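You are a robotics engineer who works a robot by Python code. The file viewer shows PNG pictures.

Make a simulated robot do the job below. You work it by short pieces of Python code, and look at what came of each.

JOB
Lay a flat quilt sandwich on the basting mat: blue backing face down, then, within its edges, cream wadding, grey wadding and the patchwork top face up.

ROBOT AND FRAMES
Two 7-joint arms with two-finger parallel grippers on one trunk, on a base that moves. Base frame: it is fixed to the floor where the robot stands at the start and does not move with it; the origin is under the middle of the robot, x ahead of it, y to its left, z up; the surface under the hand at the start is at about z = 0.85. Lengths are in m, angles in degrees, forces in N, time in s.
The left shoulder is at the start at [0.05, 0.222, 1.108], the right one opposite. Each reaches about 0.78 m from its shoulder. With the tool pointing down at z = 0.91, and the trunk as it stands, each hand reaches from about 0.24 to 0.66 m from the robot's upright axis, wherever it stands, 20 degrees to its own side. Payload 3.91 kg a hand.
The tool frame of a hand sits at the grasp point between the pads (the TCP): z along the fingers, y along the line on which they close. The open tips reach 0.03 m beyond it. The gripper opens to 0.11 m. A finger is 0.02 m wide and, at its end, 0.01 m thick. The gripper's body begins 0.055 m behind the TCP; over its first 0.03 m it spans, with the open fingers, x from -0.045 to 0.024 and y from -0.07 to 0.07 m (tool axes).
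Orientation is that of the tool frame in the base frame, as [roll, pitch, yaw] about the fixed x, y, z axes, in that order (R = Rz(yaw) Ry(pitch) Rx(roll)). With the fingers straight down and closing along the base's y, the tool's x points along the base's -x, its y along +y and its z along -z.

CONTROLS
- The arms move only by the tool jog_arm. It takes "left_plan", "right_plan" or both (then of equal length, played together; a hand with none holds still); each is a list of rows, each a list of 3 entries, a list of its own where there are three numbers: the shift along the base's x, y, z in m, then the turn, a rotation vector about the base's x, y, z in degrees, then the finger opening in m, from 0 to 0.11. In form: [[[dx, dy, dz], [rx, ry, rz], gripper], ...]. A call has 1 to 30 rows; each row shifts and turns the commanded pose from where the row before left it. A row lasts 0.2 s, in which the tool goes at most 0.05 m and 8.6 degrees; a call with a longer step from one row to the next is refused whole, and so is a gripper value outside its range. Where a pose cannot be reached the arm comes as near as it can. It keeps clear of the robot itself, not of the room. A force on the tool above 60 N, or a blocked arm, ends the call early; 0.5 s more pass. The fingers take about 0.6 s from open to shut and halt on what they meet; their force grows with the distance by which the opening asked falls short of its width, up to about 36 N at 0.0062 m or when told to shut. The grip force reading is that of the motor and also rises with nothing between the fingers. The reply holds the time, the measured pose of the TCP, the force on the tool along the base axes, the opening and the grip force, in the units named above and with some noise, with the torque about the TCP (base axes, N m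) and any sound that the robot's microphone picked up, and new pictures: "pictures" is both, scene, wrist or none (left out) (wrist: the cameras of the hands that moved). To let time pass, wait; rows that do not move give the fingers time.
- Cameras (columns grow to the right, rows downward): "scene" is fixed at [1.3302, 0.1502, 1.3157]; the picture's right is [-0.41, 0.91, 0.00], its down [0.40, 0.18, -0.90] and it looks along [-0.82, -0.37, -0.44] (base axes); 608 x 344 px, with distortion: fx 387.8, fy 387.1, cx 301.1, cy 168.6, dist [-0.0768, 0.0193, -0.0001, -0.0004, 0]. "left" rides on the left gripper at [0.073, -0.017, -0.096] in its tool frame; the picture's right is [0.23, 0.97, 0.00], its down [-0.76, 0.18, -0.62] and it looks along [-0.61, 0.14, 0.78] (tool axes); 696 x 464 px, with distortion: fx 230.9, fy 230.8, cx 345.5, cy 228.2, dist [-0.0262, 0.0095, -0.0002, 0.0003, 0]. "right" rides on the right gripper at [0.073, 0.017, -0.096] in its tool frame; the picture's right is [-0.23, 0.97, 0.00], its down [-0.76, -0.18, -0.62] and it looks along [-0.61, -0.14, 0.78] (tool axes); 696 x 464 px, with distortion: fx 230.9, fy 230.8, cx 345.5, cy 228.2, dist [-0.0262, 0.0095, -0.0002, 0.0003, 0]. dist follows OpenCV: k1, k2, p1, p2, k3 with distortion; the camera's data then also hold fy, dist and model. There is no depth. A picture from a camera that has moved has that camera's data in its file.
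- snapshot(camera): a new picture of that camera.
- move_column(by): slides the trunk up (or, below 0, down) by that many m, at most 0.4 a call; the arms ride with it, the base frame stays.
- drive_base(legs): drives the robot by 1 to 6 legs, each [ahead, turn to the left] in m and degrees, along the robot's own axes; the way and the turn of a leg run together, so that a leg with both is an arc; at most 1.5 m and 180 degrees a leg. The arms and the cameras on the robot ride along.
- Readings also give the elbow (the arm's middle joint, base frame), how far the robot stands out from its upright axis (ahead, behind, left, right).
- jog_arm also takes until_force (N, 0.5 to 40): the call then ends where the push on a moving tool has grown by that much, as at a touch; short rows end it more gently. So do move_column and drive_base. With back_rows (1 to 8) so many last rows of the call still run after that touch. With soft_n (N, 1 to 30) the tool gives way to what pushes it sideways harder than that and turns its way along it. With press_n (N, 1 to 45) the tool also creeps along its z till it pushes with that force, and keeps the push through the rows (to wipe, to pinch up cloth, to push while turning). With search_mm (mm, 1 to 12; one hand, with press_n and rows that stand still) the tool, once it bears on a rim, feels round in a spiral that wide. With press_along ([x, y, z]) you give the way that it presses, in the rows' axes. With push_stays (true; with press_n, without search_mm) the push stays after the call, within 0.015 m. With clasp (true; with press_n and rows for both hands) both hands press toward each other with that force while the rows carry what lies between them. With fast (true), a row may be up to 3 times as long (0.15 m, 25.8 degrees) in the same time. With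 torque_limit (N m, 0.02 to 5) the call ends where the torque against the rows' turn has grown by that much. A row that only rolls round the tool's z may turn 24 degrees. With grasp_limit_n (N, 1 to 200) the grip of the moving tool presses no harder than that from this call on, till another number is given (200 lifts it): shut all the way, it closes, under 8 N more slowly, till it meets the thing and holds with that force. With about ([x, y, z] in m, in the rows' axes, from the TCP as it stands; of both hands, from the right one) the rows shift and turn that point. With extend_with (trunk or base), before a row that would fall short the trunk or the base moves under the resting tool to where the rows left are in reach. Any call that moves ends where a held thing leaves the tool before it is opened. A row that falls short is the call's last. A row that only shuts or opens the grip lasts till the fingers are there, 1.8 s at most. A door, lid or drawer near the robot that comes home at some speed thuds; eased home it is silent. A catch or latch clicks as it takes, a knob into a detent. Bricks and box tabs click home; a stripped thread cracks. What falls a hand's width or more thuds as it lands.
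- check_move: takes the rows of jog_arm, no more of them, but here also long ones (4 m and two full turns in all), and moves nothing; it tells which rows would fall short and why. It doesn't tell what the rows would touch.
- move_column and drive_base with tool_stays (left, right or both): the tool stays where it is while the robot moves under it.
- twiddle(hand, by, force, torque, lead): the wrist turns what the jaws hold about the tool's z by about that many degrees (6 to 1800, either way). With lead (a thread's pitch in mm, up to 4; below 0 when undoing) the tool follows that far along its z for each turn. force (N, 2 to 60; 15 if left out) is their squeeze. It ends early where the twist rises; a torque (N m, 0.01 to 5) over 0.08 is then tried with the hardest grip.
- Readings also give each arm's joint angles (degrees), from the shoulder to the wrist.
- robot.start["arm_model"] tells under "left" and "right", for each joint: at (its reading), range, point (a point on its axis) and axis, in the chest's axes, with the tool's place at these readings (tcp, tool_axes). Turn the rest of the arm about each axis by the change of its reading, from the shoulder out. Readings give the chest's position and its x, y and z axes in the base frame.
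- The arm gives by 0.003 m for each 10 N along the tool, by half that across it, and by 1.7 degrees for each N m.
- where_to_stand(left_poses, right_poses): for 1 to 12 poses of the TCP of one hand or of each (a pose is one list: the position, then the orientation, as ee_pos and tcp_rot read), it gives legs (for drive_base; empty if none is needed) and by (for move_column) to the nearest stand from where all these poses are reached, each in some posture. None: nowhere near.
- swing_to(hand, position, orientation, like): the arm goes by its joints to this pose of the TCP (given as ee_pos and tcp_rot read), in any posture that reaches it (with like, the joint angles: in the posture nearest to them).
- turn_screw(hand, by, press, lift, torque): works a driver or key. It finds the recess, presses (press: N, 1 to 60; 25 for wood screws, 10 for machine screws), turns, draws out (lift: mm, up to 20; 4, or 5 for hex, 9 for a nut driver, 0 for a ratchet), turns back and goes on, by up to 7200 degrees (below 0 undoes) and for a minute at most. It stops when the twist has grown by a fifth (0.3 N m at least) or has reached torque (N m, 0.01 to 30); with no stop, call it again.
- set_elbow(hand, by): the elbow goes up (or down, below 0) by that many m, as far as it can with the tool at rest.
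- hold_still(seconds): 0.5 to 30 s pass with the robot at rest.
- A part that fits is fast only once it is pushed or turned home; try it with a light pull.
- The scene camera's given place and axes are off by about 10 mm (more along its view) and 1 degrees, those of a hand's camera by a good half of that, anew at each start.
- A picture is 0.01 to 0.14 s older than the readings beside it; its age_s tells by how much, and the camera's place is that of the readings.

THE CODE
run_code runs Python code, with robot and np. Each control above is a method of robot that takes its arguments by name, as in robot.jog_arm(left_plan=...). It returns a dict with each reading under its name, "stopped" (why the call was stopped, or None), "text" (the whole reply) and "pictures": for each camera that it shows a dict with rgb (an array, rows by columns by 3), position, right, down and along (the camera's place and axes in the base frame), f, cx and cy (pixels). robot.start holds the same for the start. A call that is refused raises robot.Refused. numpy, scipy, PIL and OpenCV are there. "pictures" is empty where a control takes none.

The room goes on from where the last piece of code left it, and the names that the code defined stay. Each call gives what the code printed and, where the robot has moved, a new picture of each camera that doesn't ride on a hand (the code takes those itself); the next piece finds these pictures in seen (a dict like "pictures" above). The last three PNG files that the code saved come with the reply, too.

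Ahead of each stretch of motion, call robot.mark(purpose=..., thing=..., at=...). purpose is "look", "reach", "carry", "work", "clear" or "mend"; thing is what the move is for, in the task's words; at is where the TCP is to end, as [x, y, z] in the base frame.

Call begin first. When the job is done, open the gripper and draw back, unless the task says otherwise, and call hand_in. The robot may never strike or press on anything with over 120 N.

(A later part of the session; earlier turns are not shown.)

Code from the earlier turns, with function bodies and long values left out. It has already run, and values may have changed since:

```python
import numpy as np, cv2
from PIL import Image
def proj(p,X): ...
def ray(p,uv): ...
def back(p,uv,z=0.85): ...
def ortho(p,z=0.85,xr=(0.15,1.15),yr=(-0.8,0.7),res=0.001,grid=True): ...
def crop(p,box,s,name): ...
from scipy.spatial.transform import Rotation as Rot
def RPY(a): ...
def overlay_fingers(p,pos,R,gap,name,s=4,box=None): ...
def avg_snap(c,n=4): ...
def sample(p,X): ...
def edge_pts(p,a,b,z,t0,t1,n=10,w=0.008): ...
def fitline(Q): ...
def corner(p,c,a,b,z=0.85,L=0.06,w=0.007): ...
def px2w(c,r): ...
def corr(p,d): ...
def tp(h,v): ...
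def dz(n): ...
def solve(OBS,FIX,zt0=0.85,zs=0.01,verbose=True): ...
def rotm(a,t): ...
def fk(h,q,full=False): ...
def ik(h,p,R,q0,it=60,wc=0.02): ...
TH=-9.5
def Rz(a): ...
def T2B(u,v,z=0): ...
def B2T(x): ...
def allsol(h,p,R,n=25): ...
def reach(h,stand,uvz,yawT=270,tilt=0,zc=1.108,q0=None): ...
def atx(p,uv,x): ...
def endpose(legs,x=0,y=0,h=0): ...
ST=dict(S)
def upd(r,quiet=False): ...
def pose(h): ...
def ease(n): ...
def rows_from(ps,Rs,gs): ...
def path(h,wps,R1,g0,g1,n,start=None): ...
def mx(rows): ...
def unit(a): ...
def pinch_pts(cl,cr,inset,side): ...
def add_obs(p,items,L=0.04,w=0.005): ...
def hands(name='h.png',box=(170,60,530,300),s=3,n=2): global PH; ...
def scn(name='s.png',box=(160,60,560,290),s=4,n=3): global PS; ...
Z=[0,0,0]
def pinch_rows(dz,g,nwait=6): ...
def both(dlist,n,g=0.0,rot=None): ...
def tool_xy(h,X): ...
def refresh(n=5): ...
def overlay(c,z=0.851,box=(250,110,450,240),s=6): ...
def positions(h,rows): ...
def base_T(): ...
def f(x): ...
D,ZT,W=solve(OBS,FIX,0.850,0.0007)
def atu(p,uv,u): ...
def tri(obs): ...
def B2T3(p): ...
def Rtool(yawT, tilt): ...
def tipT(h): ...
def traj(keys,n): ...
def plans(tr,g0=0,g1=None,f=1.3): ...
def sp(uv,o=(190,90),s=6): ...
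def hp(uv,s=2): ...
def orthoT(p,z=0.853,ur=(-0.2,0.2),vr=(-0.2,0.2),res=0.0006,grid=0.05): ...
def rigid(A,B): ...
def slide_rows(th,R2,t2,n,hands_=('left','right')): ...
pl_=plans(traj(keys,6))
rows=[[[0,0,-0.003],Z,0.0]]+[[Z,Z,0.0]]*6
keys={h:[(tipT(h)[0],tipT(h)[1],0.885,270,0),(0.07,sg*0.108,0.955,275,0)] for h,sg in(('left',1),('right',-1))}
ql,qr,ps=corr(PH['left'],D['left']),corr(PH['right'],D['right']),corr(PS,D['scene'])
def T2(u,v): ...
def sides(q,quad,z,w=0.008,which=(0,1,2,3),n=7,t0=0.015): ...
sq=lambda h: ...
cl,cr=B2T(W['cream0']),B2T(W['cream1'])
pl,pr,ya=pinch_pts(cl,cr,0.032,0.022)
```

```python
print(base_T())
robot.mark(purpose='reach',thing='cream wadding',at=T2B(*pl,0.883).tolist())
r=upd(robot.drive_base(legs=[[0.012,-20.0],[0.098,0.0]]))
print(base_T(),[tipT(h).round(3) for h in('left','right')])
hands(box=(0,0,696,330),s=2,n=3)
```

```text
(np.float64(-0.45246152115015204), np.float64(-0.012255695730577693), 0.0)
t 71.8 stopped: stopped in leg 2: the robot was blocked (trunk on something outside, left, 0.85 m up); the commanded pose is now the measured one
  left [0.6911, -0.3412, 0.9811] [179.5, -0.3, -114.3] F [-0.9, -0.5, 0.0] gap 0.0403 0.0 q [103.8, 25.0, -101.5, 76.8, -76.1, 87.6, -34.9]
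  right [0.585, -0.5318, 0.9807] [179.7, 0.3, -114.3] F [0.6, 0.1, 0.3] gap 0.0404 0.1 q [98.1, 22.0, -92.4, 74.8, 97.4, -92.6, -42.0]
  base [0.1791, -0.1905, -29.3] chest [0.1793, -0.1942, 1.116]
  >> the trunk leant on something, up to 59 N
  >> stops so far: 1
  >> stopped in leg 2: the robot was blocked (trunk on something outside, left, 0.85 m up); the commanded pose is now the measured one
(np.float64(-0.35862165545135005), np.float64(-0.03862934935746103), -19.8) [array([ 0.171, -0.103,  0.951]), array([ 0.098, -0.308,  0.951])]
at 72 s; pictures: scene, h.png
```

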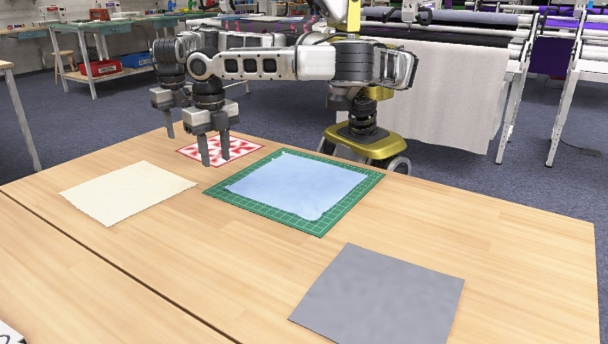

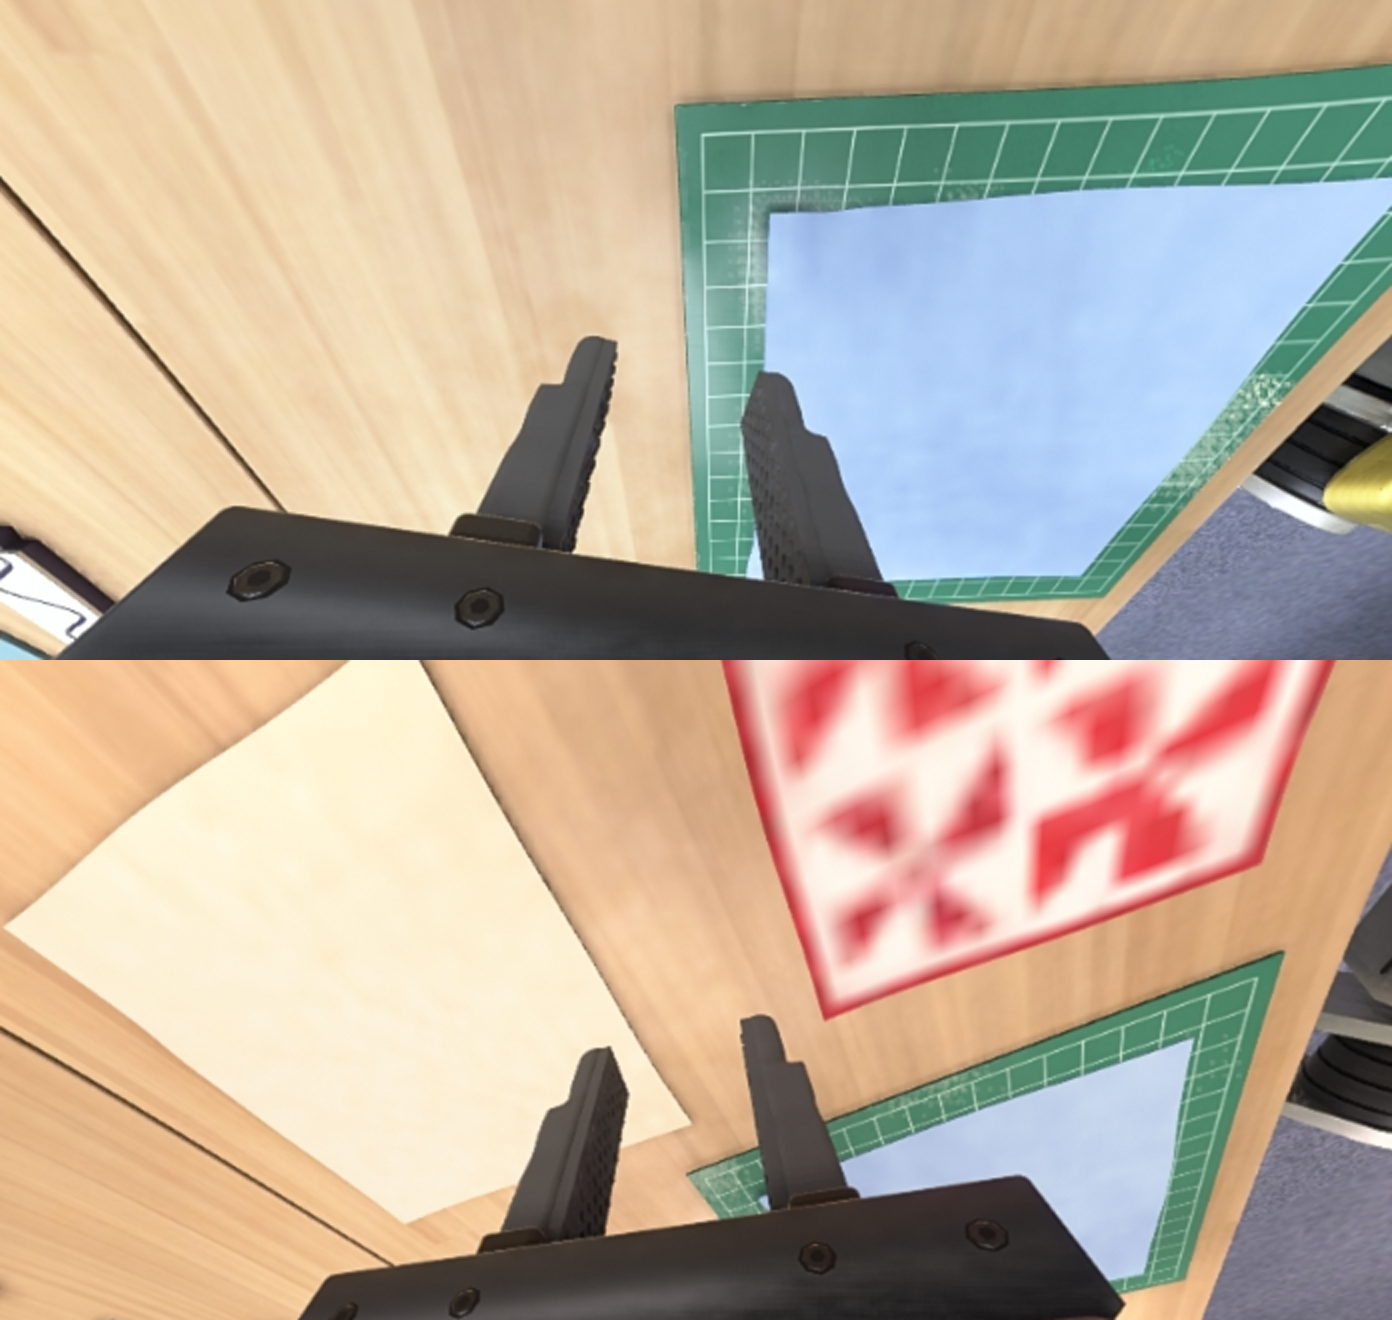

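```python
def hipgap(u,h): return (-0.202-u)-(0.10*np.cos(np.radians(h))+0.17*abs(np.sin(np.radians(h))))
ql,qr=corr(PH['left'],D['left']),corr(PH['right'],D['right'])
cq=[B2T(W[f'cream{i}']) for i in range(4)];print(np.round(cq,4))
sides(qr,cq,0.853,which=(0,3),w=0.008)
print('mat by left');sides(ql,sq(0.17),0.853,which=(1,2),w=0.006)
print('back by left');sides(ql,sq(0.133),0.854,which=(0,1,2),w=0.006)
pl,pr,ya=pinch_pts(cl,cr,0.031,0.022)
keys={'left':[(0.175,-0.20,0.92,270+ya-3,0),(*pl,0.868,270+ya,0)],'right':[(0.152,-0.405,0.92,270+ya-3,0),(*pr,0.868,270+ya,0)]}
pl_=plans(traj(keys,9),0.036);print([mx(v) for v in pl_.values()])
print(robot.check_move(**pl_)['text'])
```

```text
[[ 0.1452 -0.2086]
 [ 0.1307 -0.4507]
 [ 0.3724 -0.4679]
 [ 0.3878 -0.2269]]
  near [145.2 144.8 142.8 140.  138.1 135.9 132. ]
  left [-224.9 -223.9 -221.4 -224.9 -214.1 -217.6 -210.9]
mat by left
  right [-168.5 -166.9 -168.6 -168.6 -168.6 -168.8 -168.8]
  far [171.7 171.8 171.4 172.  171.9 172.  170.9]
back by left
  near [-129.2 -130.2 -132.1 -134.4 -133.1 -130.9 -130.9]
  right [-132.2 -132.7 -134.  -134.1 -132.5 -131.  -129.5]
  far [133.  132.1 138.1 138.4 133.7 127.7 134.2]
[(np.float64(0.0242), np.float64(1.87)), (np.float64(0.0266), np.float64(1.87))]
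every row is in reach
at 72 s; pictures: scene
```

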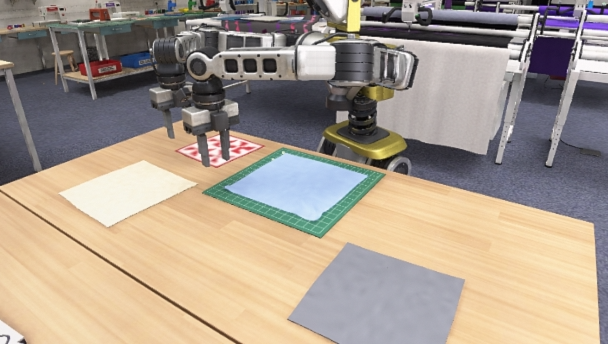

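```python
robot.mark(purpose='reach',thing='cream wadding',at=T2B(*pl,0.883).tolist())
r=upd(robot.jog_arm(**pl_))
print([tipT(h).round(4) for h in('left','right')])
hands()
Image.fromarray(np.vstack([overlay('left',0.853,s=5),overlay('right',0.853,s=5)])).save('a.png')
```

```text
t 74.1 stopped: None
  left [0.6722, -0.4702, 0.8976] [179.8, 0.2, -103.2] F [0.6, -0.5, -0.6] gap 0.0361 0.0 q [92.8, -3.7, -103.3, 41.3, -78.1, 83.5, -30.2]
  right [0.6291, -0.6625, 0.8978] [179.8, 0.0, -102.9] F [0.2, -0.4, -0.6] gap 0.0361 0.0 q [88.5, 12.7, -92.1, 32.5, 91.3, -87.7, -86.4]
  base [0.1792, -0.1905, -29.3] chest [0.1793, -0.1928, 1.108]
  >> left joints allow a turn about the tool's z of: [140.0, -200.0]
  >> right joints allow a turn about the tool's z of: [260.0, -80.0]
  >> stops so far: 1
[array([ 0.1738, -0.233 ,  0.8676]), array([ 0.163 , -0.4299,  0.8678])]
at 74 s; pictures: scene, h.png, a.png
```

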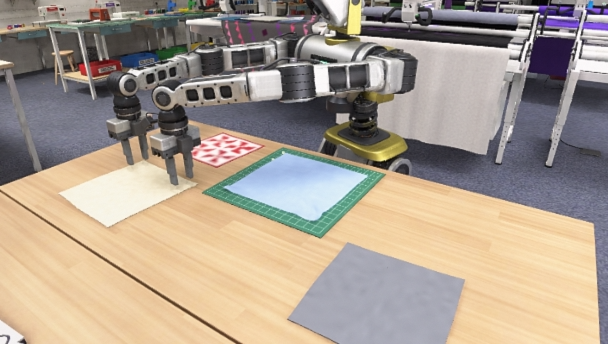

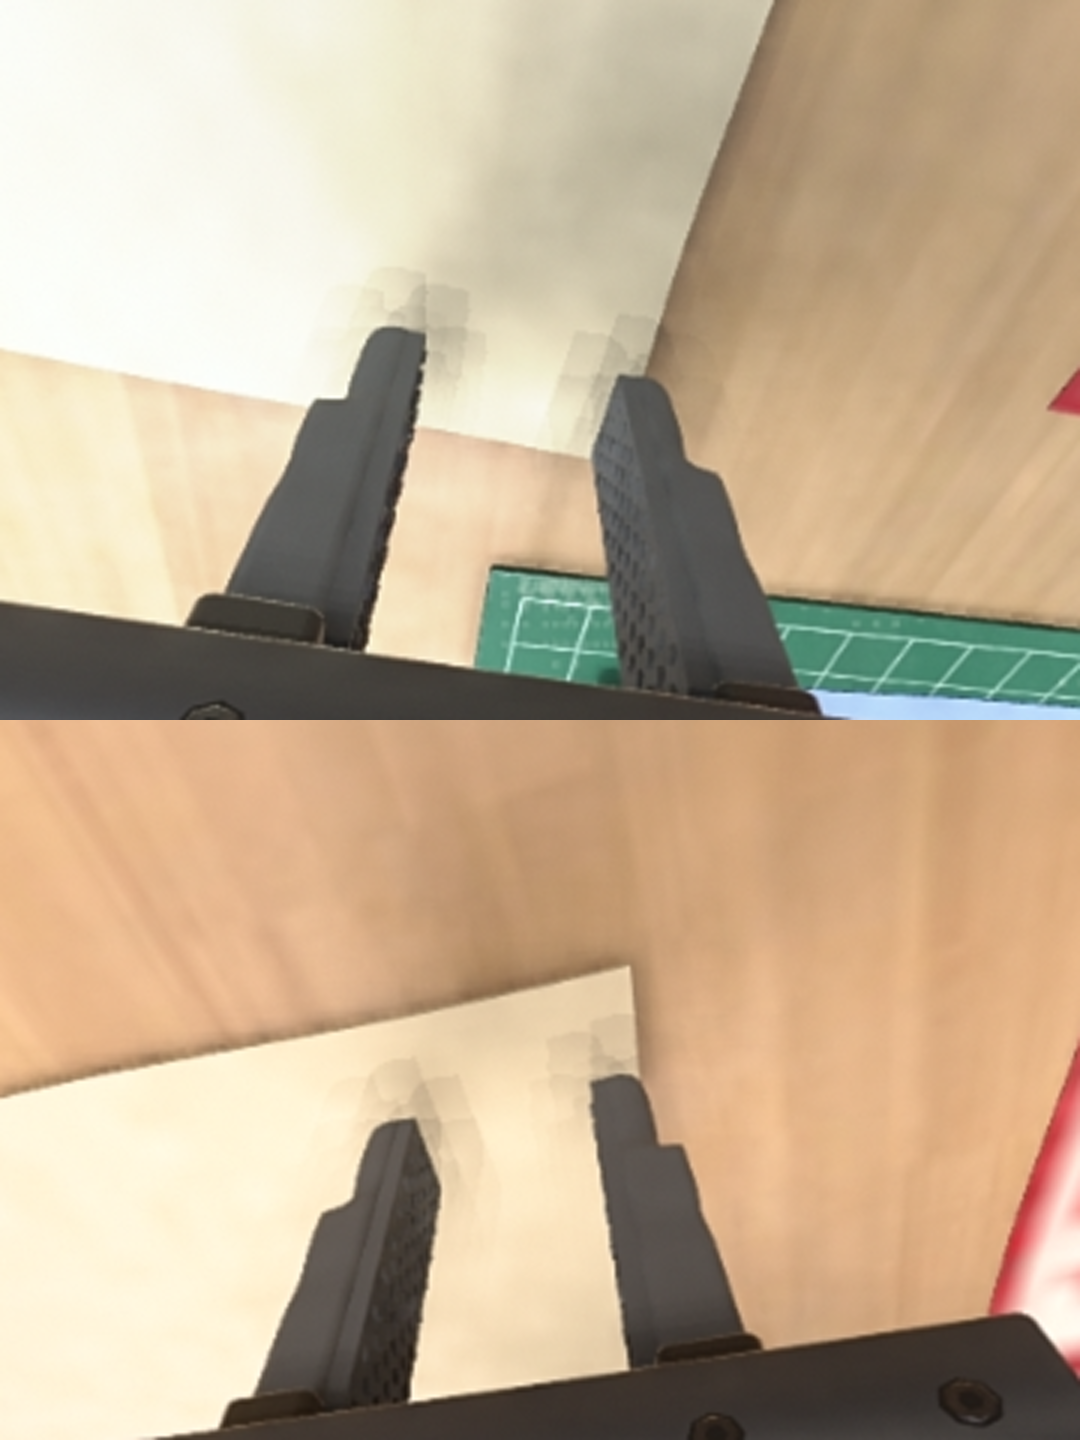

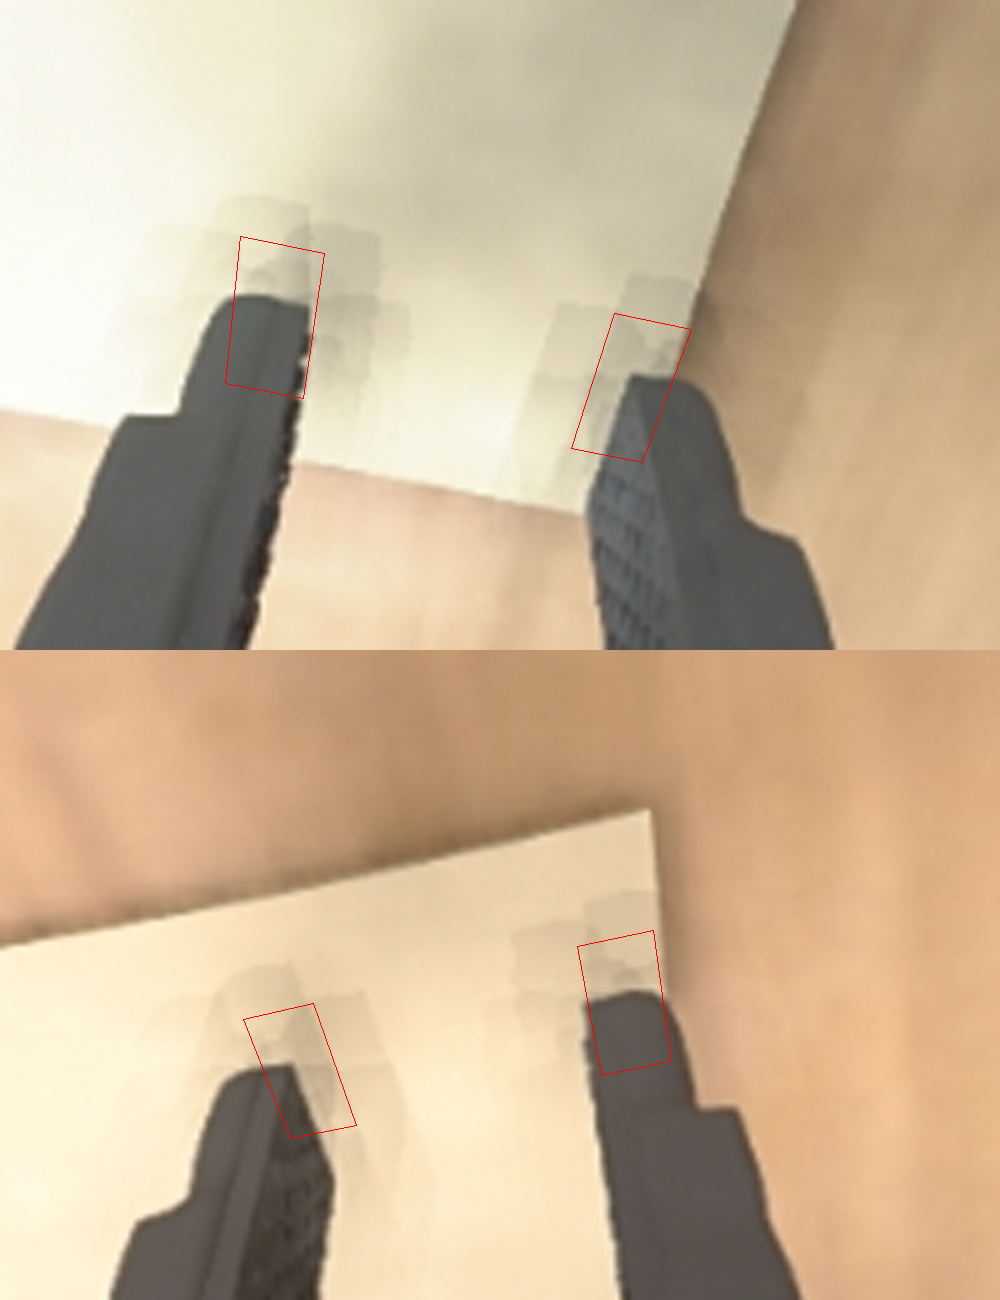

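```python
robot.mark(purpose='work',thing='cream wadding',at=T2B(*pl,0.883).tolist())
def dT(du,dv,dz): return (Rz(TH)@np.array([du,dv,dz])).round(5).tolist()
def pinch(dl,dr,g,press=7):
    mk=lambda d:[[dT(*d),Z,g]]+[[Z,Z,g]]*5+[[Z,Z,0.0]]
    return upd(robot.jog_arm(left_plan=mk(dl),right_plan=mk(dr),press_n=press))
r=pinch((0.003,0,-0.011),(0.0015,0,-0.011),0.036)
print([tipT(h).round(4) for h in('left','right')])
hands()
scn(box=(40,110,260,250),s=6)
```

```text
t 76.4 stopped: None
  left [0.6763, -0.4714, 0.8821] [-179.7, -0.1, -103.1] F [-0.4, 0.1, 6.2] gap 0.0034 35.9 q [91.0, -4.4, -103.8, 39.5, -78.9, 81.8, -31.0]
  right [0.6305, -0.6625, 0.8837] [-179.6, 0.1, -102.9] F [0.9, 1.1, 7.0] gap 0.0037 29.8 q [86.9, 12.3, -91.7, 31.6, 90.5, -85.9, -87.1]
  base [0.1792, -0.1905, -29.3] chest [0.1786, -0.193, 1.1077]
  >> left joints allow a turn about the tool's z of: [140.0, -200.0]
  >> right joints allow a turn about the tool's z of: [260.0, -80.0]
  >> stops so far: 1
[array([ 0.1783, -0.2337,  0.8521]), array([ 0.1647, -0.4296,  0.8537])]
at 76 s; pictures: scene, h.png, s.png
```

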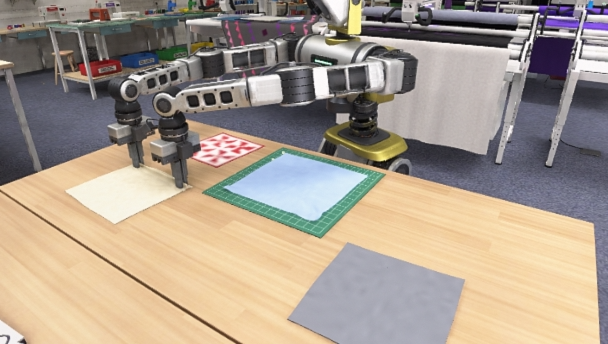

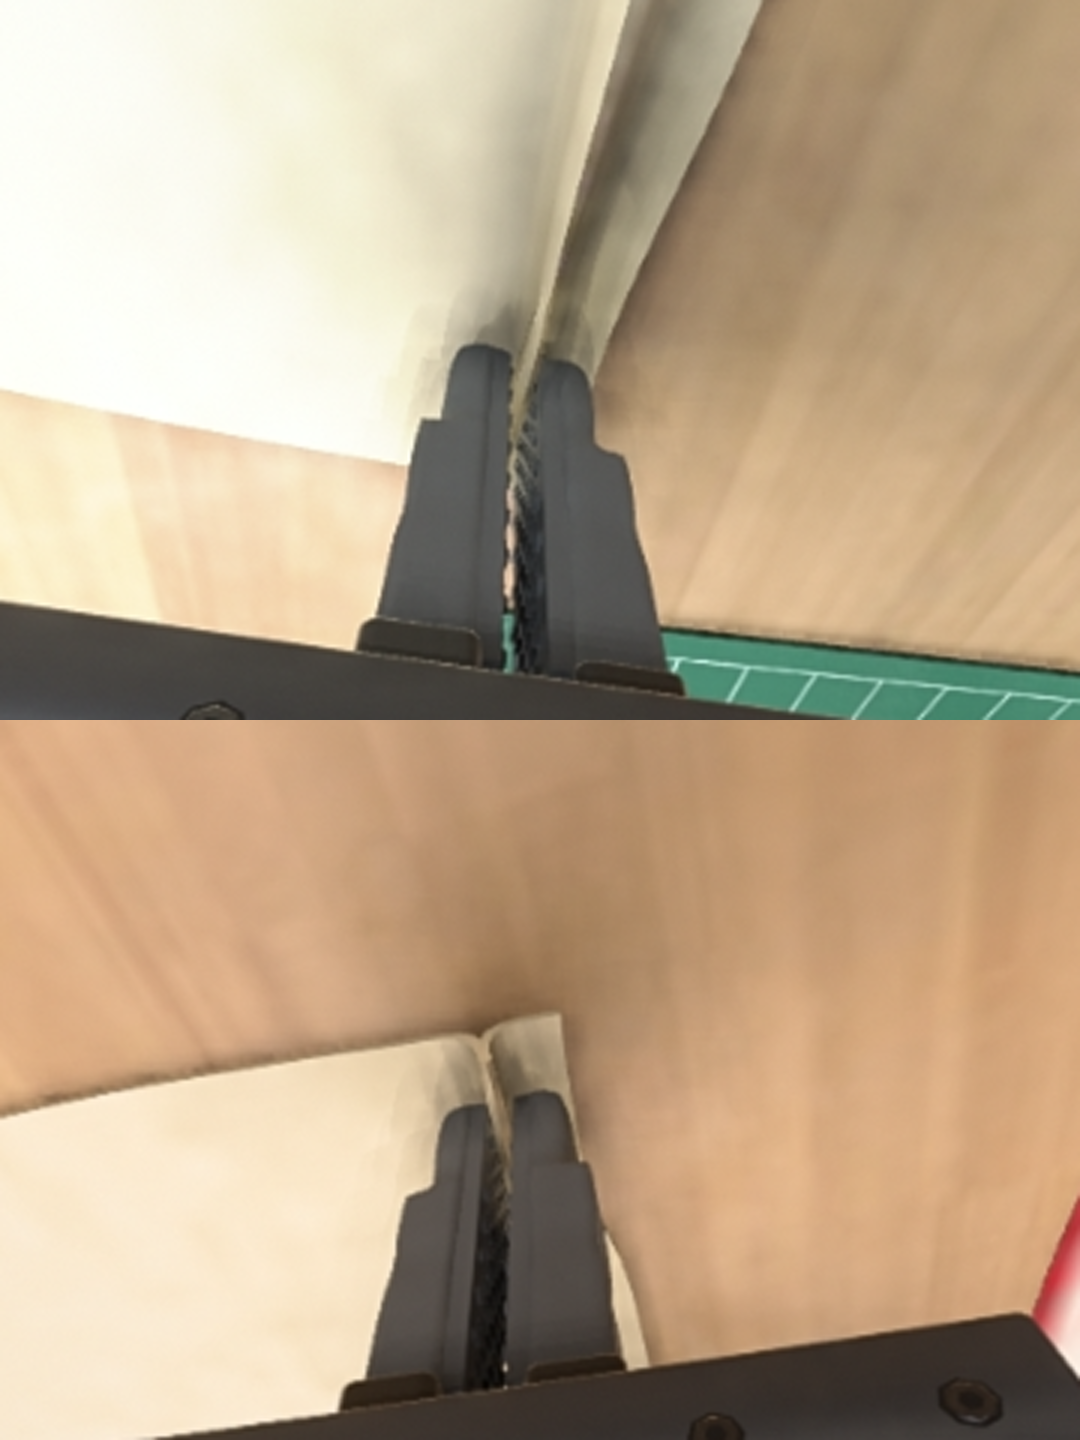

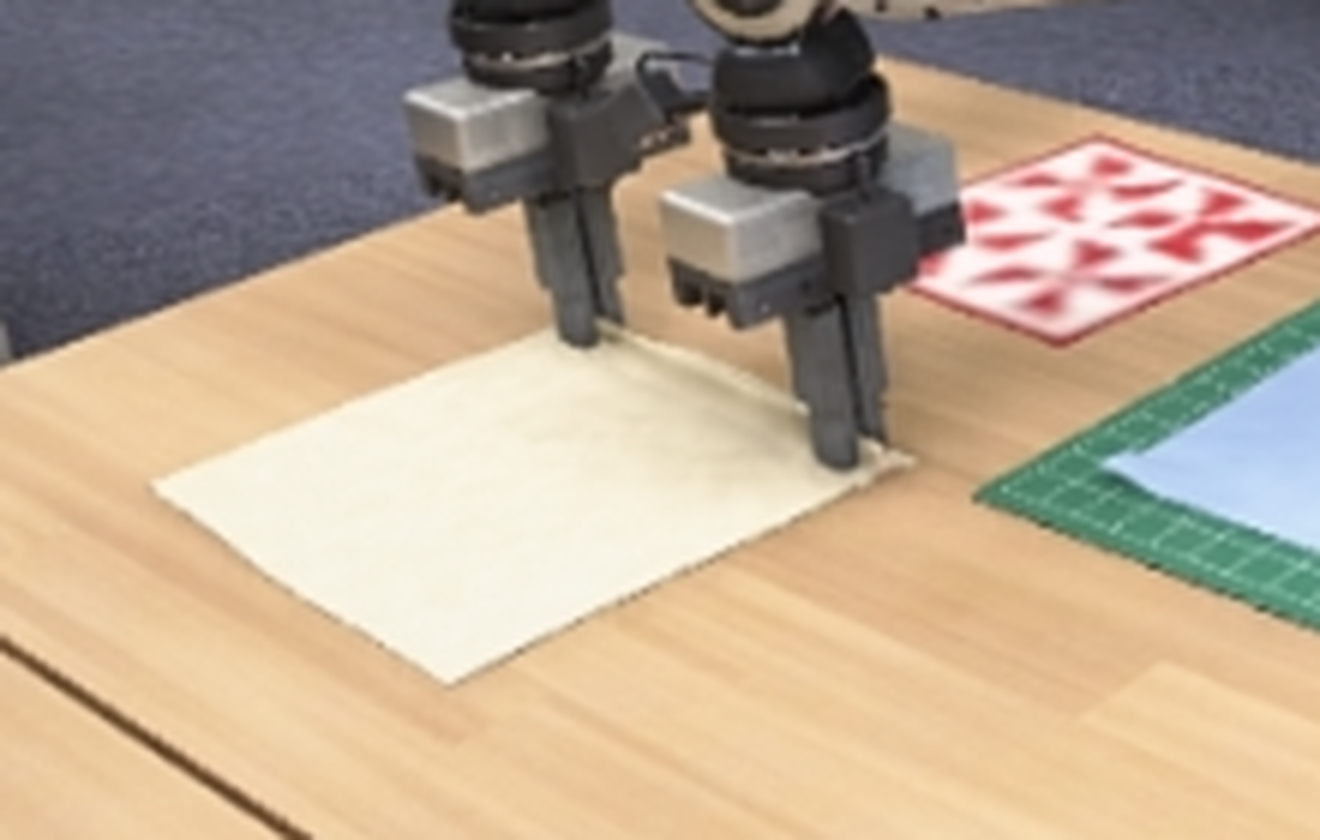

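```python
from scipy.interpolate import PchipInterpolator
ps=corr(PS,D['scene']);ql,qr=corr(PH['left'],D['left']),corr(PH['right'],D['right'])
PAIR={}
def grab_pair(slack=0.002):
    l,r=tipT('left'),tipT('right');d=l[:2]-r[:2]
    PAIR.update(s=np.linalg.norm(d)-slack,psi=np.degrees(np.arctan2(-d[0],d[1])),c=(l+r)/2)
    PAIR['now']=np.array([*PAIR['c'],PAIR['psi'],0.0]);print(PAIR)
def in_pair(p): return Rz(-PAIR['psi'])[:2,:2]@(np.array(p[:2])-PAIR['c'][:2])
def pair_now():
    l,r=tipT('left'),tipT('right');d=l[:2]-r[:2];psi=np.degrees(np.arctan2(-d[0],d[1]))
    z=Rz(-TH-psi)@(pose('left')[1][:,2]+pose('right')[1][:,2])
    return np.array([*((l+r)/2),psi,np.degrees(np.arctan2(z[0],-z[2]))])
def pair_traj(keys,n,dyaw=(0,0)):
    K=np.array([pair_now()]+[list(k) for k in keys],float)
    seg=np.linalg.norm(np.diff(K[:,:3],axis=0),axis=1)+0.0015*np.linalg.norm(np.diff(K[:,3:],axis=0),axis=1)+1e-5
    d=np.concatenate([[0],np.cumsum(seg)]);d/=d[-1];s=np.clip(ease(n),0,1);X=PchipInterpolator(d,K)(s);out={}
    for h,sg,dy in(('left',1,dyaw[0]),('right',-1,dyaw[1])):
        Rs=[Rz(TH+x[3])@rotm([0,1,0],np.radians(-x[4]))@RPY([180,0,270+dy]) for x in X]
        ps=[T2B(*(x[:3]+Rz(x[3])@[0,sg*PAIR['s']/2,0]))-0.03*R[:,2] for x,R in zip(X,Rs)]
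        p0,R0=pose(h);e=p0-ps[0];eR=Rot.from_matrix(R0@Rs[0].T).as_rotvec()
        w=np.clip(1-s*2.5,0,1)
        out[h]=([p+e*k for p,k in zip(ps,w)],[Rot.from_rotvec(eR*k).as_matrix()@R for R,k in zip(Rs,w)])
    return out
grab_pair()
for uv in[(150,486),(450,684),(915,462)]: print(in_pair(B2T(back(ps,[sp(uv,(40,110))],0.852)[0])).round(4))
print('NR by right',in_pair(B2T(back(qr,[sp((560,1013-720),(170,60),3)],0.853)[0])).round(4))
print('right edge',in_pair(B2T(back(qr,[sp((0,1115-720),(170,60),3)],0.853)[0])).round(4),in_pair(B2T(back(qr,[sp((400,1036-720),(170,60),3)],0.853)[0])).round(4))
print('left edge',in_pair(B2T(back(ql,[sp((0,390),(170,60),3)],0.853)[0])).round(4),in_pair(B2T(back(ql,[sp((400,464),(170,60),3)],0.853)[0])).round(4))
def relT(x,y):
    u,v,h=base_T();return np.array([u,v])+Rz(h)[:2,:2]@[x,y]
c=PAIR['c'];hd=base_T()[2];e=relT(0.61,0.0);print(e)
keys=[(c[0]+0.004,c[1],0.90,PAIR['psi'],2),(c[0]+0.015,c[1]+0.005,0.98,PAIR['psi']-1,11),(c[0]+0.025,c[1]+0.025,1.055,PAIR['psi']-5,18),(*e,1.085,hd,20)]
pl_=plans(pair_traj(keys,13));print([mx(v) for v in pl_.values()])
print(robot.check_move(**pl_)['text'])
```

```text
{'s': np.float64(0.19440592122039163), 'psi': np.float64(-3.9625709667949693), 'c': array([ 0.1714886 , -0.33164562,  0.85290062]), 'now': array([ 0.1714886 , -0.33164562,  0.85290062, -3.96257097,  0.        ])}
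[ 0.1953 -0.1181]
[0.1929 0.1219]
[-0.0156  0.1238]
NR by right [-0.0139 -0.1231]
right edge [ 0.107  -0.1264] [ 0.0175 -0.1251]
left edge [0.1003 0.1197] [0.0211 0.1198]
[ 0.21541424 -0.24524298]
[(np.float64(0.0268), np.float64(3.69)), (np.float64(0.0266), np.float64(3.69))]
every row is in reach
at 76 s; pictures: scene
```

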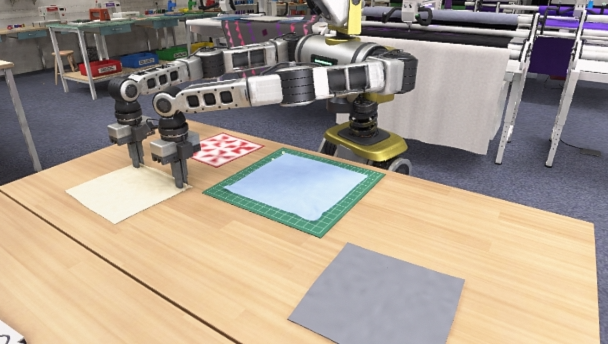

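```python
robot.mark(purpose='carry',thing='cream wadding',at=T2B(-0.072,0.099,0.887).tolist())
r=upd(robot.jog_arm(**pl_))
print(pair_now().round(4))
scn(box=(60,30,330,250),s=5)
ok=r['stopped'] is None and ST['left_finger_gap']>0.002 and ST['right_finger_gap']>0.002
print(ok)
```

```text
t 79.4 stopped: None
  left [0.7486, -0.3984, 1.1105] [-160.0, 0.4, -119.3] F [0.9, 0.3, -0.1] gap 0.0034 36.2 q [114.7, 15.2, -98.0, 58.9, -82.8, 86.7, -46.9]
  right [0.6556, -0.5686, 1.1076] [-160.3, 0.0, -119.4] F [-0.7, -0.1, 0.6] gap 0.0036 29.5 q [108.8, 14.4, -86.8, 57.7, 87.6, -92.2, -46.5]
  base [0.1792, -0.1905, -29.3] chest [0.1797, -0.1944, 1.1071]
  >> left joints allow a turn about the tool's z of: [120.0, -220.0]
  >> right joints allow a turn about the tool's z of: [220.0, -120.0]
  >> stops so far: 1
[  0.2152  -0.2447   1.0808 -19.1972  19.8509]
True
at 80 s; pictures: scene, s.png
```

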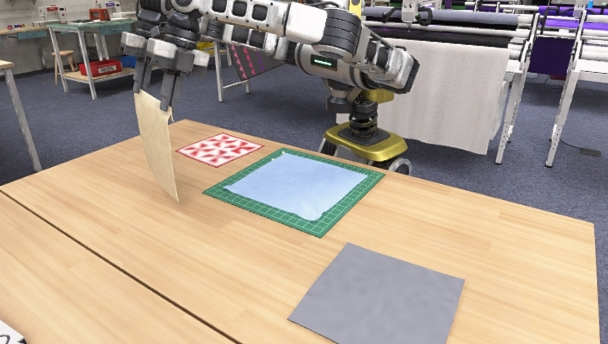

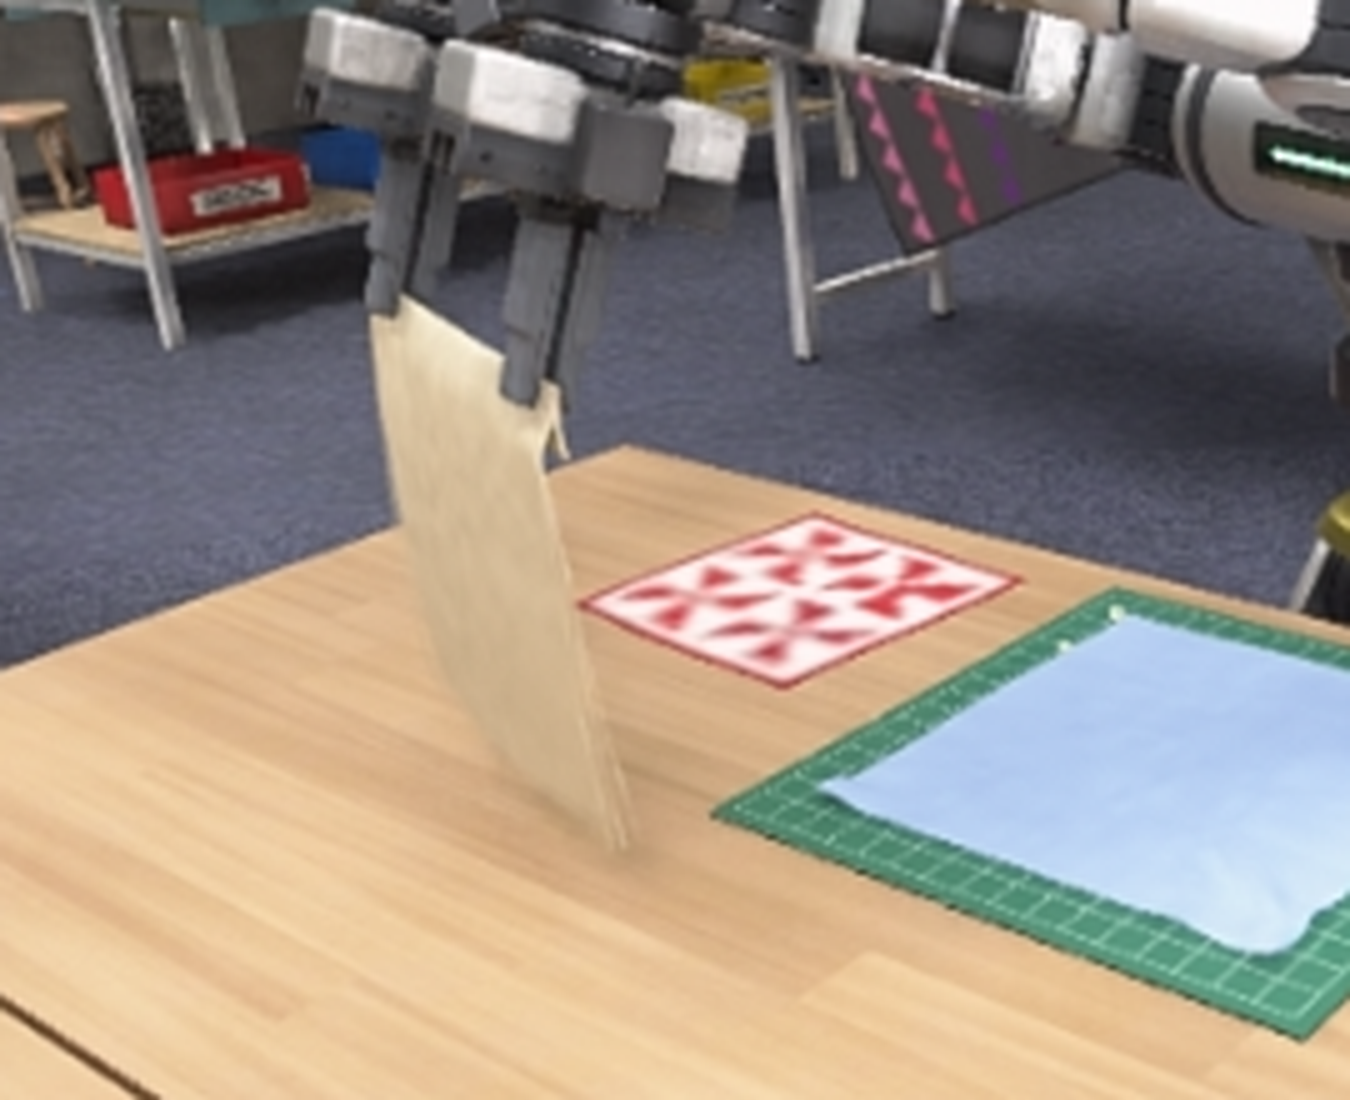

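```python
PS=avg_snap('scene',3);ps=corr(PS,D['scene'])
def at_plane(p,uv,P0,nrm):
    d=ray(p,[uv])[0];t=(P0-p['position'])@nrm/(d@nrm);return B2T3(p['position']+d*t)
pn=pair_now();lat=Rz(TH+pn[3])[:,1]
hem=at_plane(ps,sp((630,850),(60,30),5),T2B(*pn[:3])+0.12*lat,lat);print(hem)
if hem[2]>0.872:
    r=upd(robot.drive_base(legs=[[-0.115,0.0],[-0.015,19.5]]))
    print(base_T(),pair_now().round(4))
    hands(box=(0,0,696,330),s=2,n=2)
    scn(box=(130,20,400,250),s=5)
```

```text
[ 0.24962101 -0.12958357  0.88197691]
t 83.7 stopped: None
  left [0.6705, -0.1357, 1.1111] [-160.0, 0.4, -99.6] F [-0.3, -0.7, 0.8] gap 0.0034 35.9 q [114.7, 15.1, -98.0, 58.8, -82.9, 86.8, -46.8]
  right [0.6398, -0.3273, 1.1076] [-160.3, 0.0, -100.0] F [-0.6, -0.1, -1.4] gap 0.0036 29.6 q [108.7, 14.5, -86.8, 57.8, 87.5, -92.1, -46.4]
  base [0.0668, -0.136, -10.2] chest [0.0652, -0.135, 1.1065]
  >> stops so far: 1
(np.float64(-0.4783766230233881), np.float64(-0.0034116302118360428), -0.6999999999999993) [ 1.27900e-01 -5.00000e-04  1.08110e+00  3.52600e-01  1.98503e+01]
at 86 s; pictures: scene, h.png, s.png
```

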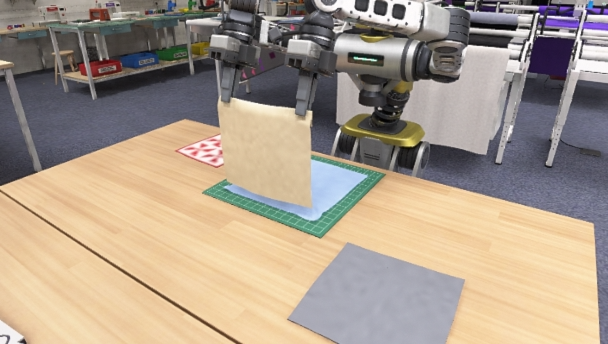

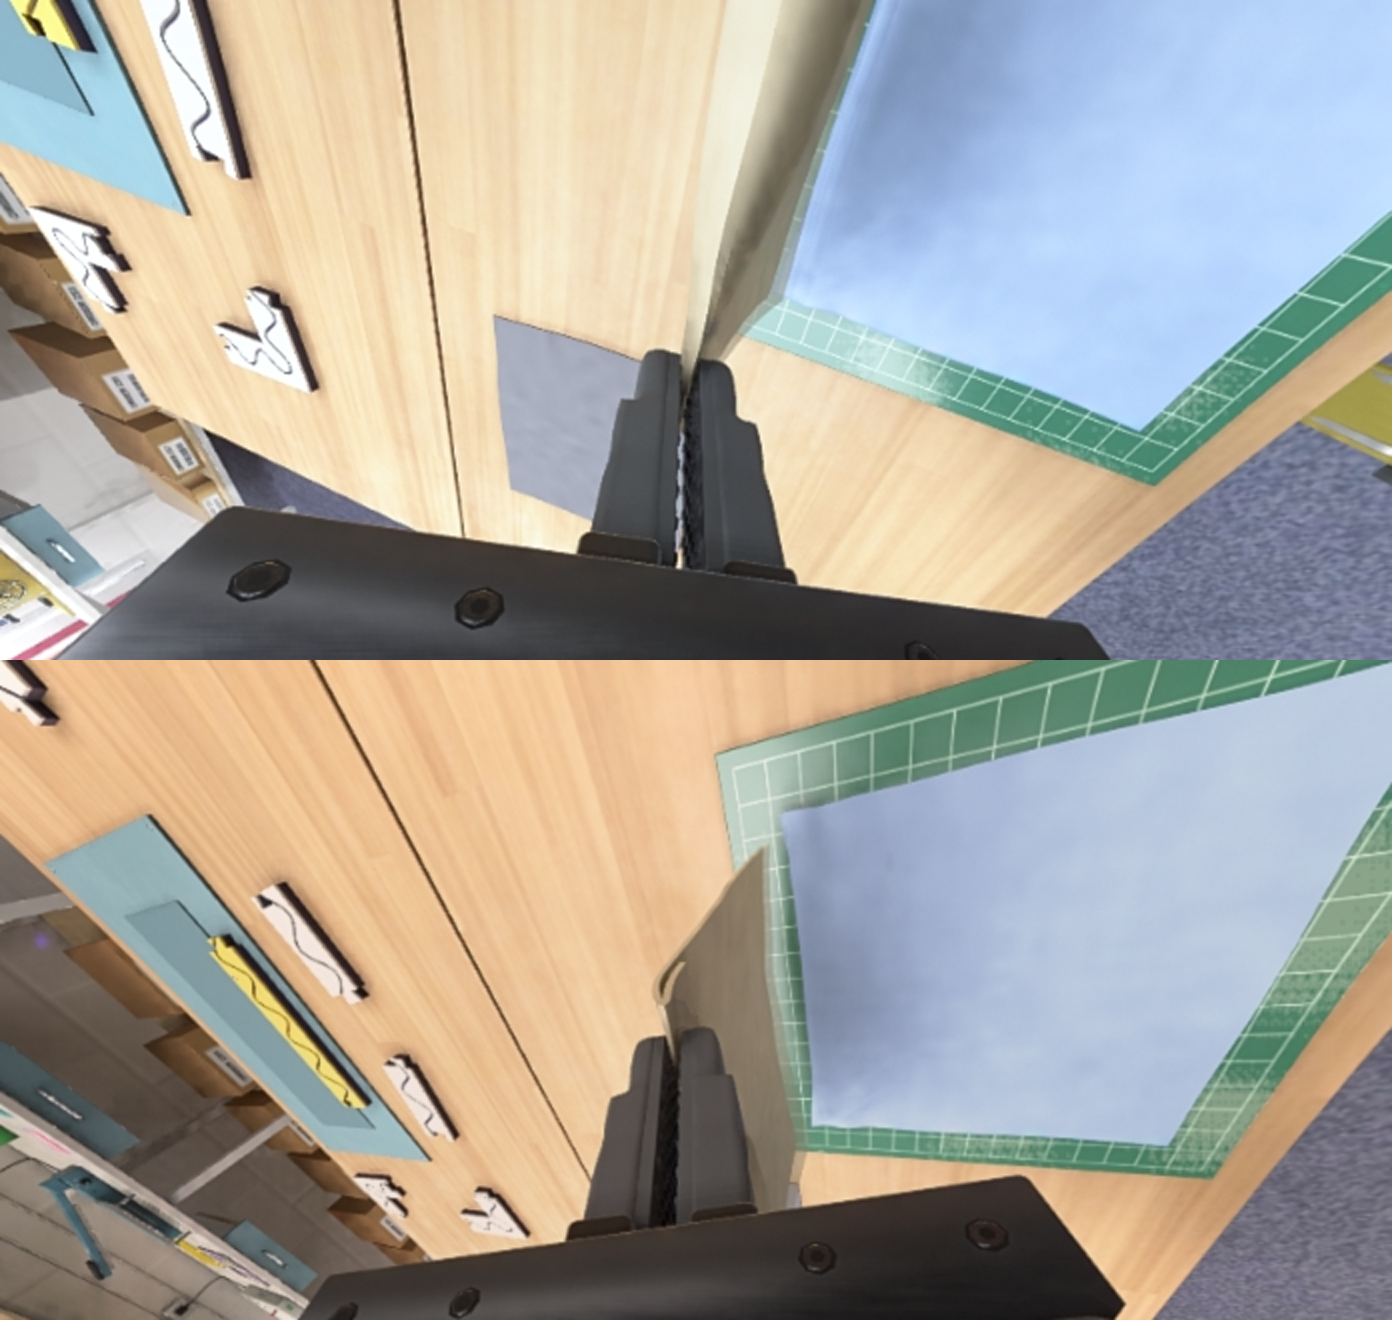

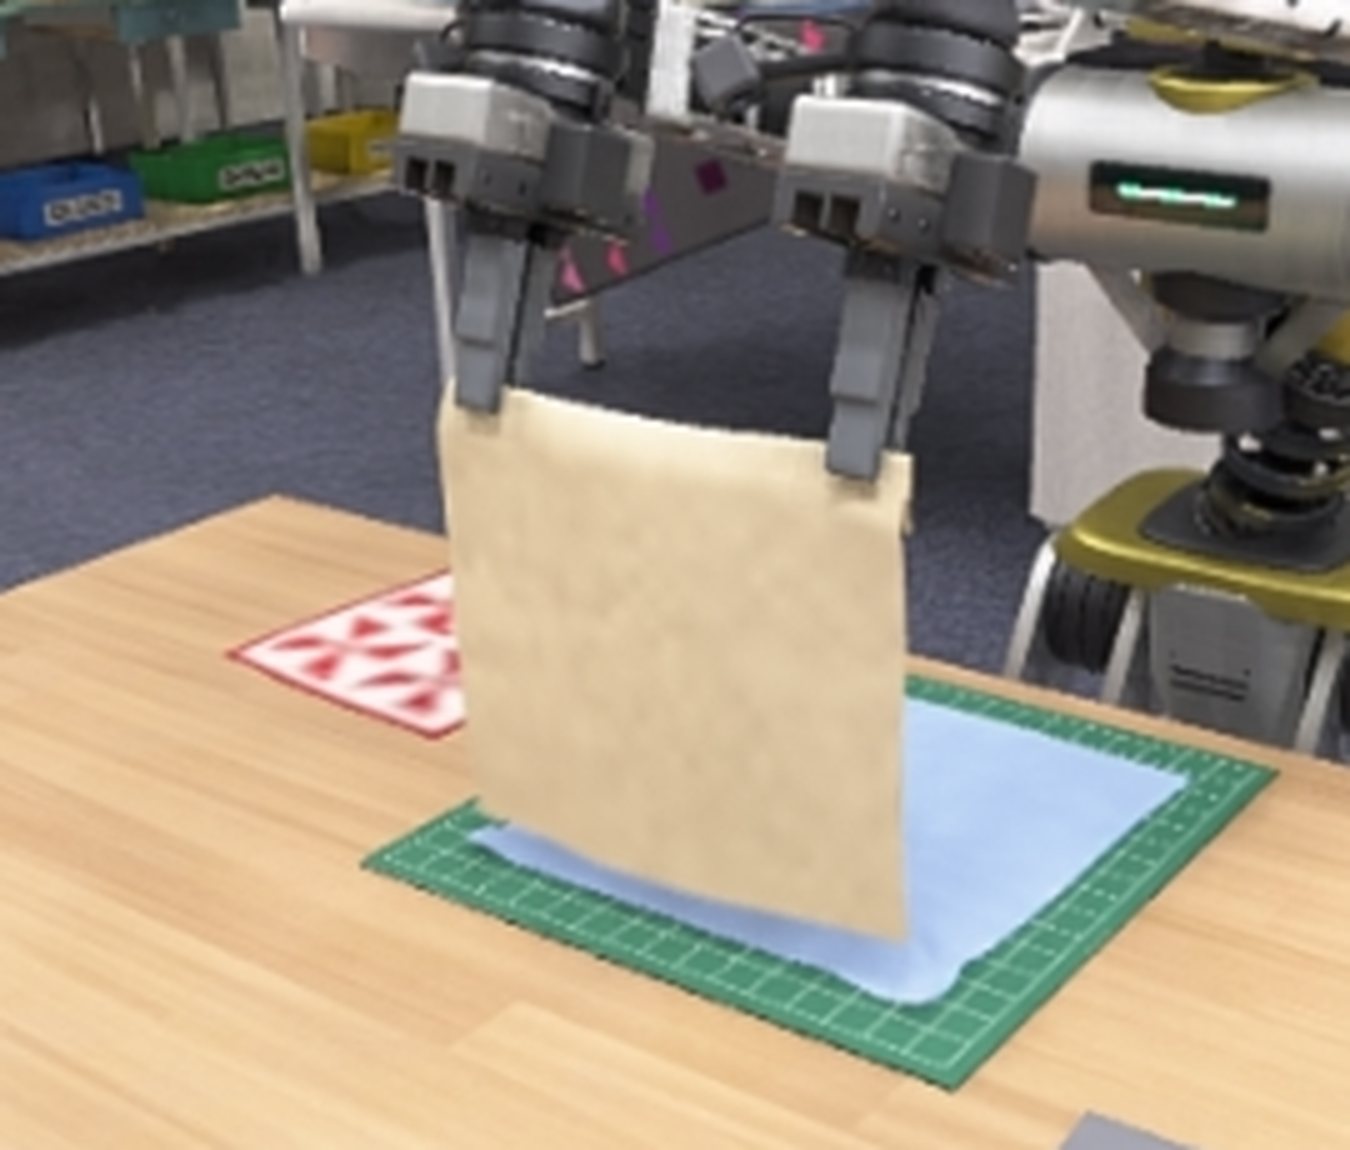

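```python
ps=corr(PS,D['scene']);ql,qr=corr(PH['left'],D['left']),corr(PH['right'],D['right'])
o=(130,20)
print('R hem',B2T3(tri([(qr,hp((765,187))),(ps,sp((477,800),o,5))])).round(4))
lat=Rz(TH)[:,1]
for v in(0.118,0.122,0.126): print('L hem',at_plane(ps,sp((908,942),o,5),T2B(0,v),lat).round(4))
for uv in[(765,187),(766,280),(778,400),(790,480),(797,520)]: print(B2T(back(qr,[hp(uv)],0.886)[0]).round(4))
print('backing by right');sides(qr,sq(0.133),0.854,which=(1,2),w=0.006)
print('mat by right');sides(qr,sq(0.17),0.853,which=(1,),w=0.006)
print([tipT(h).round(4) for h in('left','right')])
crop(PH['right'],(320,70,420,290),5,'a.png')
```

```text
R hem [ 0.1381 -0.1177  0.8859]
L hem [0.1227 0.118  0.8789]
L hem [0.1292 0.122  0.8837]
L hem [0.1357 0.126  0.8884]
[ 0.1392 -0.1189]
[ 0.1461 -0.0634]
[0.1493 0.0336]
[0.1483 0.1217]
[0.1467 0.1759]
backing by right
  right [-130.6 -133.6 -134.8 -134.9 -133.1 -131.7 -130.1]
  far [134.2 131.6 130.6 130.6 130.3 130.4 133.5]
mat by right
  right [   nan    nan -175.  -165.5 -169.4 -169.4 -168.1]
[array([0.1273, 0.0967, 1.0829]), array([ 0.1285, -0.0976,  1.0794])]
at 86 s; pictures: a.png
```

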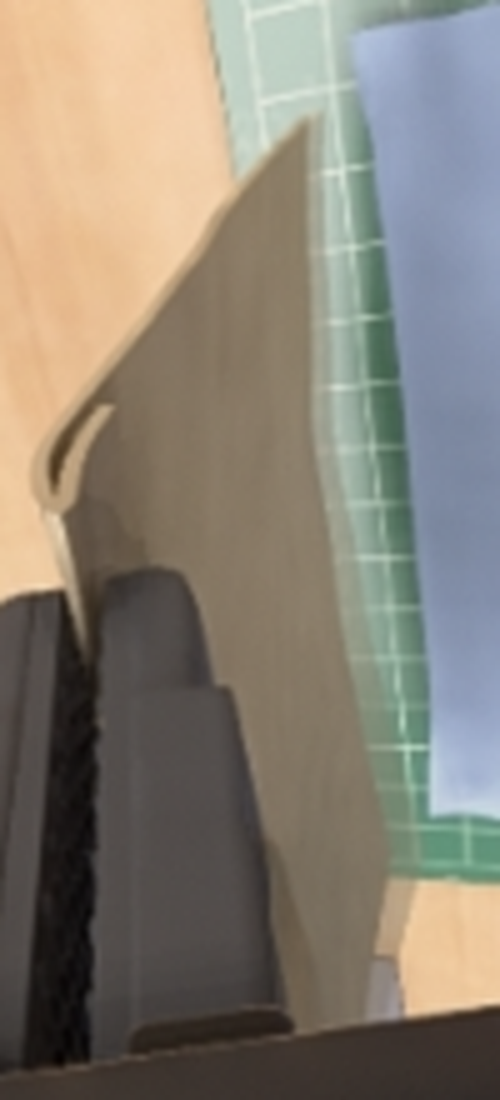

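```python
PH={c:avg_snap(c,1) for c in('left','right')};qr=corr(PH['right'],D['right'])
crop(PH['right'],(320,70,420,290),5,'b.png')
ZB=0.855
keys=[(0.117,0.002,ZB+0.200,0,20),(0.078,0.002,ZB+0.181,0,22),(0.025,0.002,ZB+0.147,0,20),(-0.025,0.002,ZB+0.095,0,14),(-0.052,0.002,ZB+0.05,0,8)]
pl_=plans(pair_traj(keys,15));print([mx(v) for v in pl_.values()])
c=robot.check_move(**pl_)['text'];print(c)
robot.mark(purpose='carry',thing='cream wadding',at=T2B(-0.072,0.099,0.887).tolist())
if c.startswith('every'):
    r=upd(robot.jog_arm(**pl_));print(pair_now().round(4))
    hands(box=(0,0,696,330),s=2,n=2)
    scn(box=(190,90,410,250),s=6)
```

```text
[(np.float64(0.0222), np.float64(2.08)), (np.float64(0.022), np.float64(2.08))]
every row is in reach
t 89.2 stopped: None
  left [0.4987, -0.1047, 0.9344] [-172.0, 0.0, -99.4] F [0.1, -0.7, -0.2] gap 0.0034 35.8 q [105.4, 33.3, -105.4, 110.2, -88.0, 77.3, -13.9]
  right [0.4665, -0.2964, 0.9338] [-171.8, 0.0, -99.4] F [-0.2, 0.1, -0.1] gap 0.0036 29.5 q [94.4, 33.1, -92.4, 109.5, 85.6, -86.9, -13.7]
  base [0.0667, -0.136, -10.2] chest [0.0647, -0.1346, 1.1092]
  >> left joints allow a turn about the tool's z of: [150.0, -200.0]
  >> right joints allow a turn about the tool's z of: [180.0, -150.0]
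  >> stops so far: 1
[-5.340e-02  1.600e-03  9.044e-01 -4.400e-03  8.100e+00]
at 89 s; pictures: scene, b.png, h.png, s.png
```

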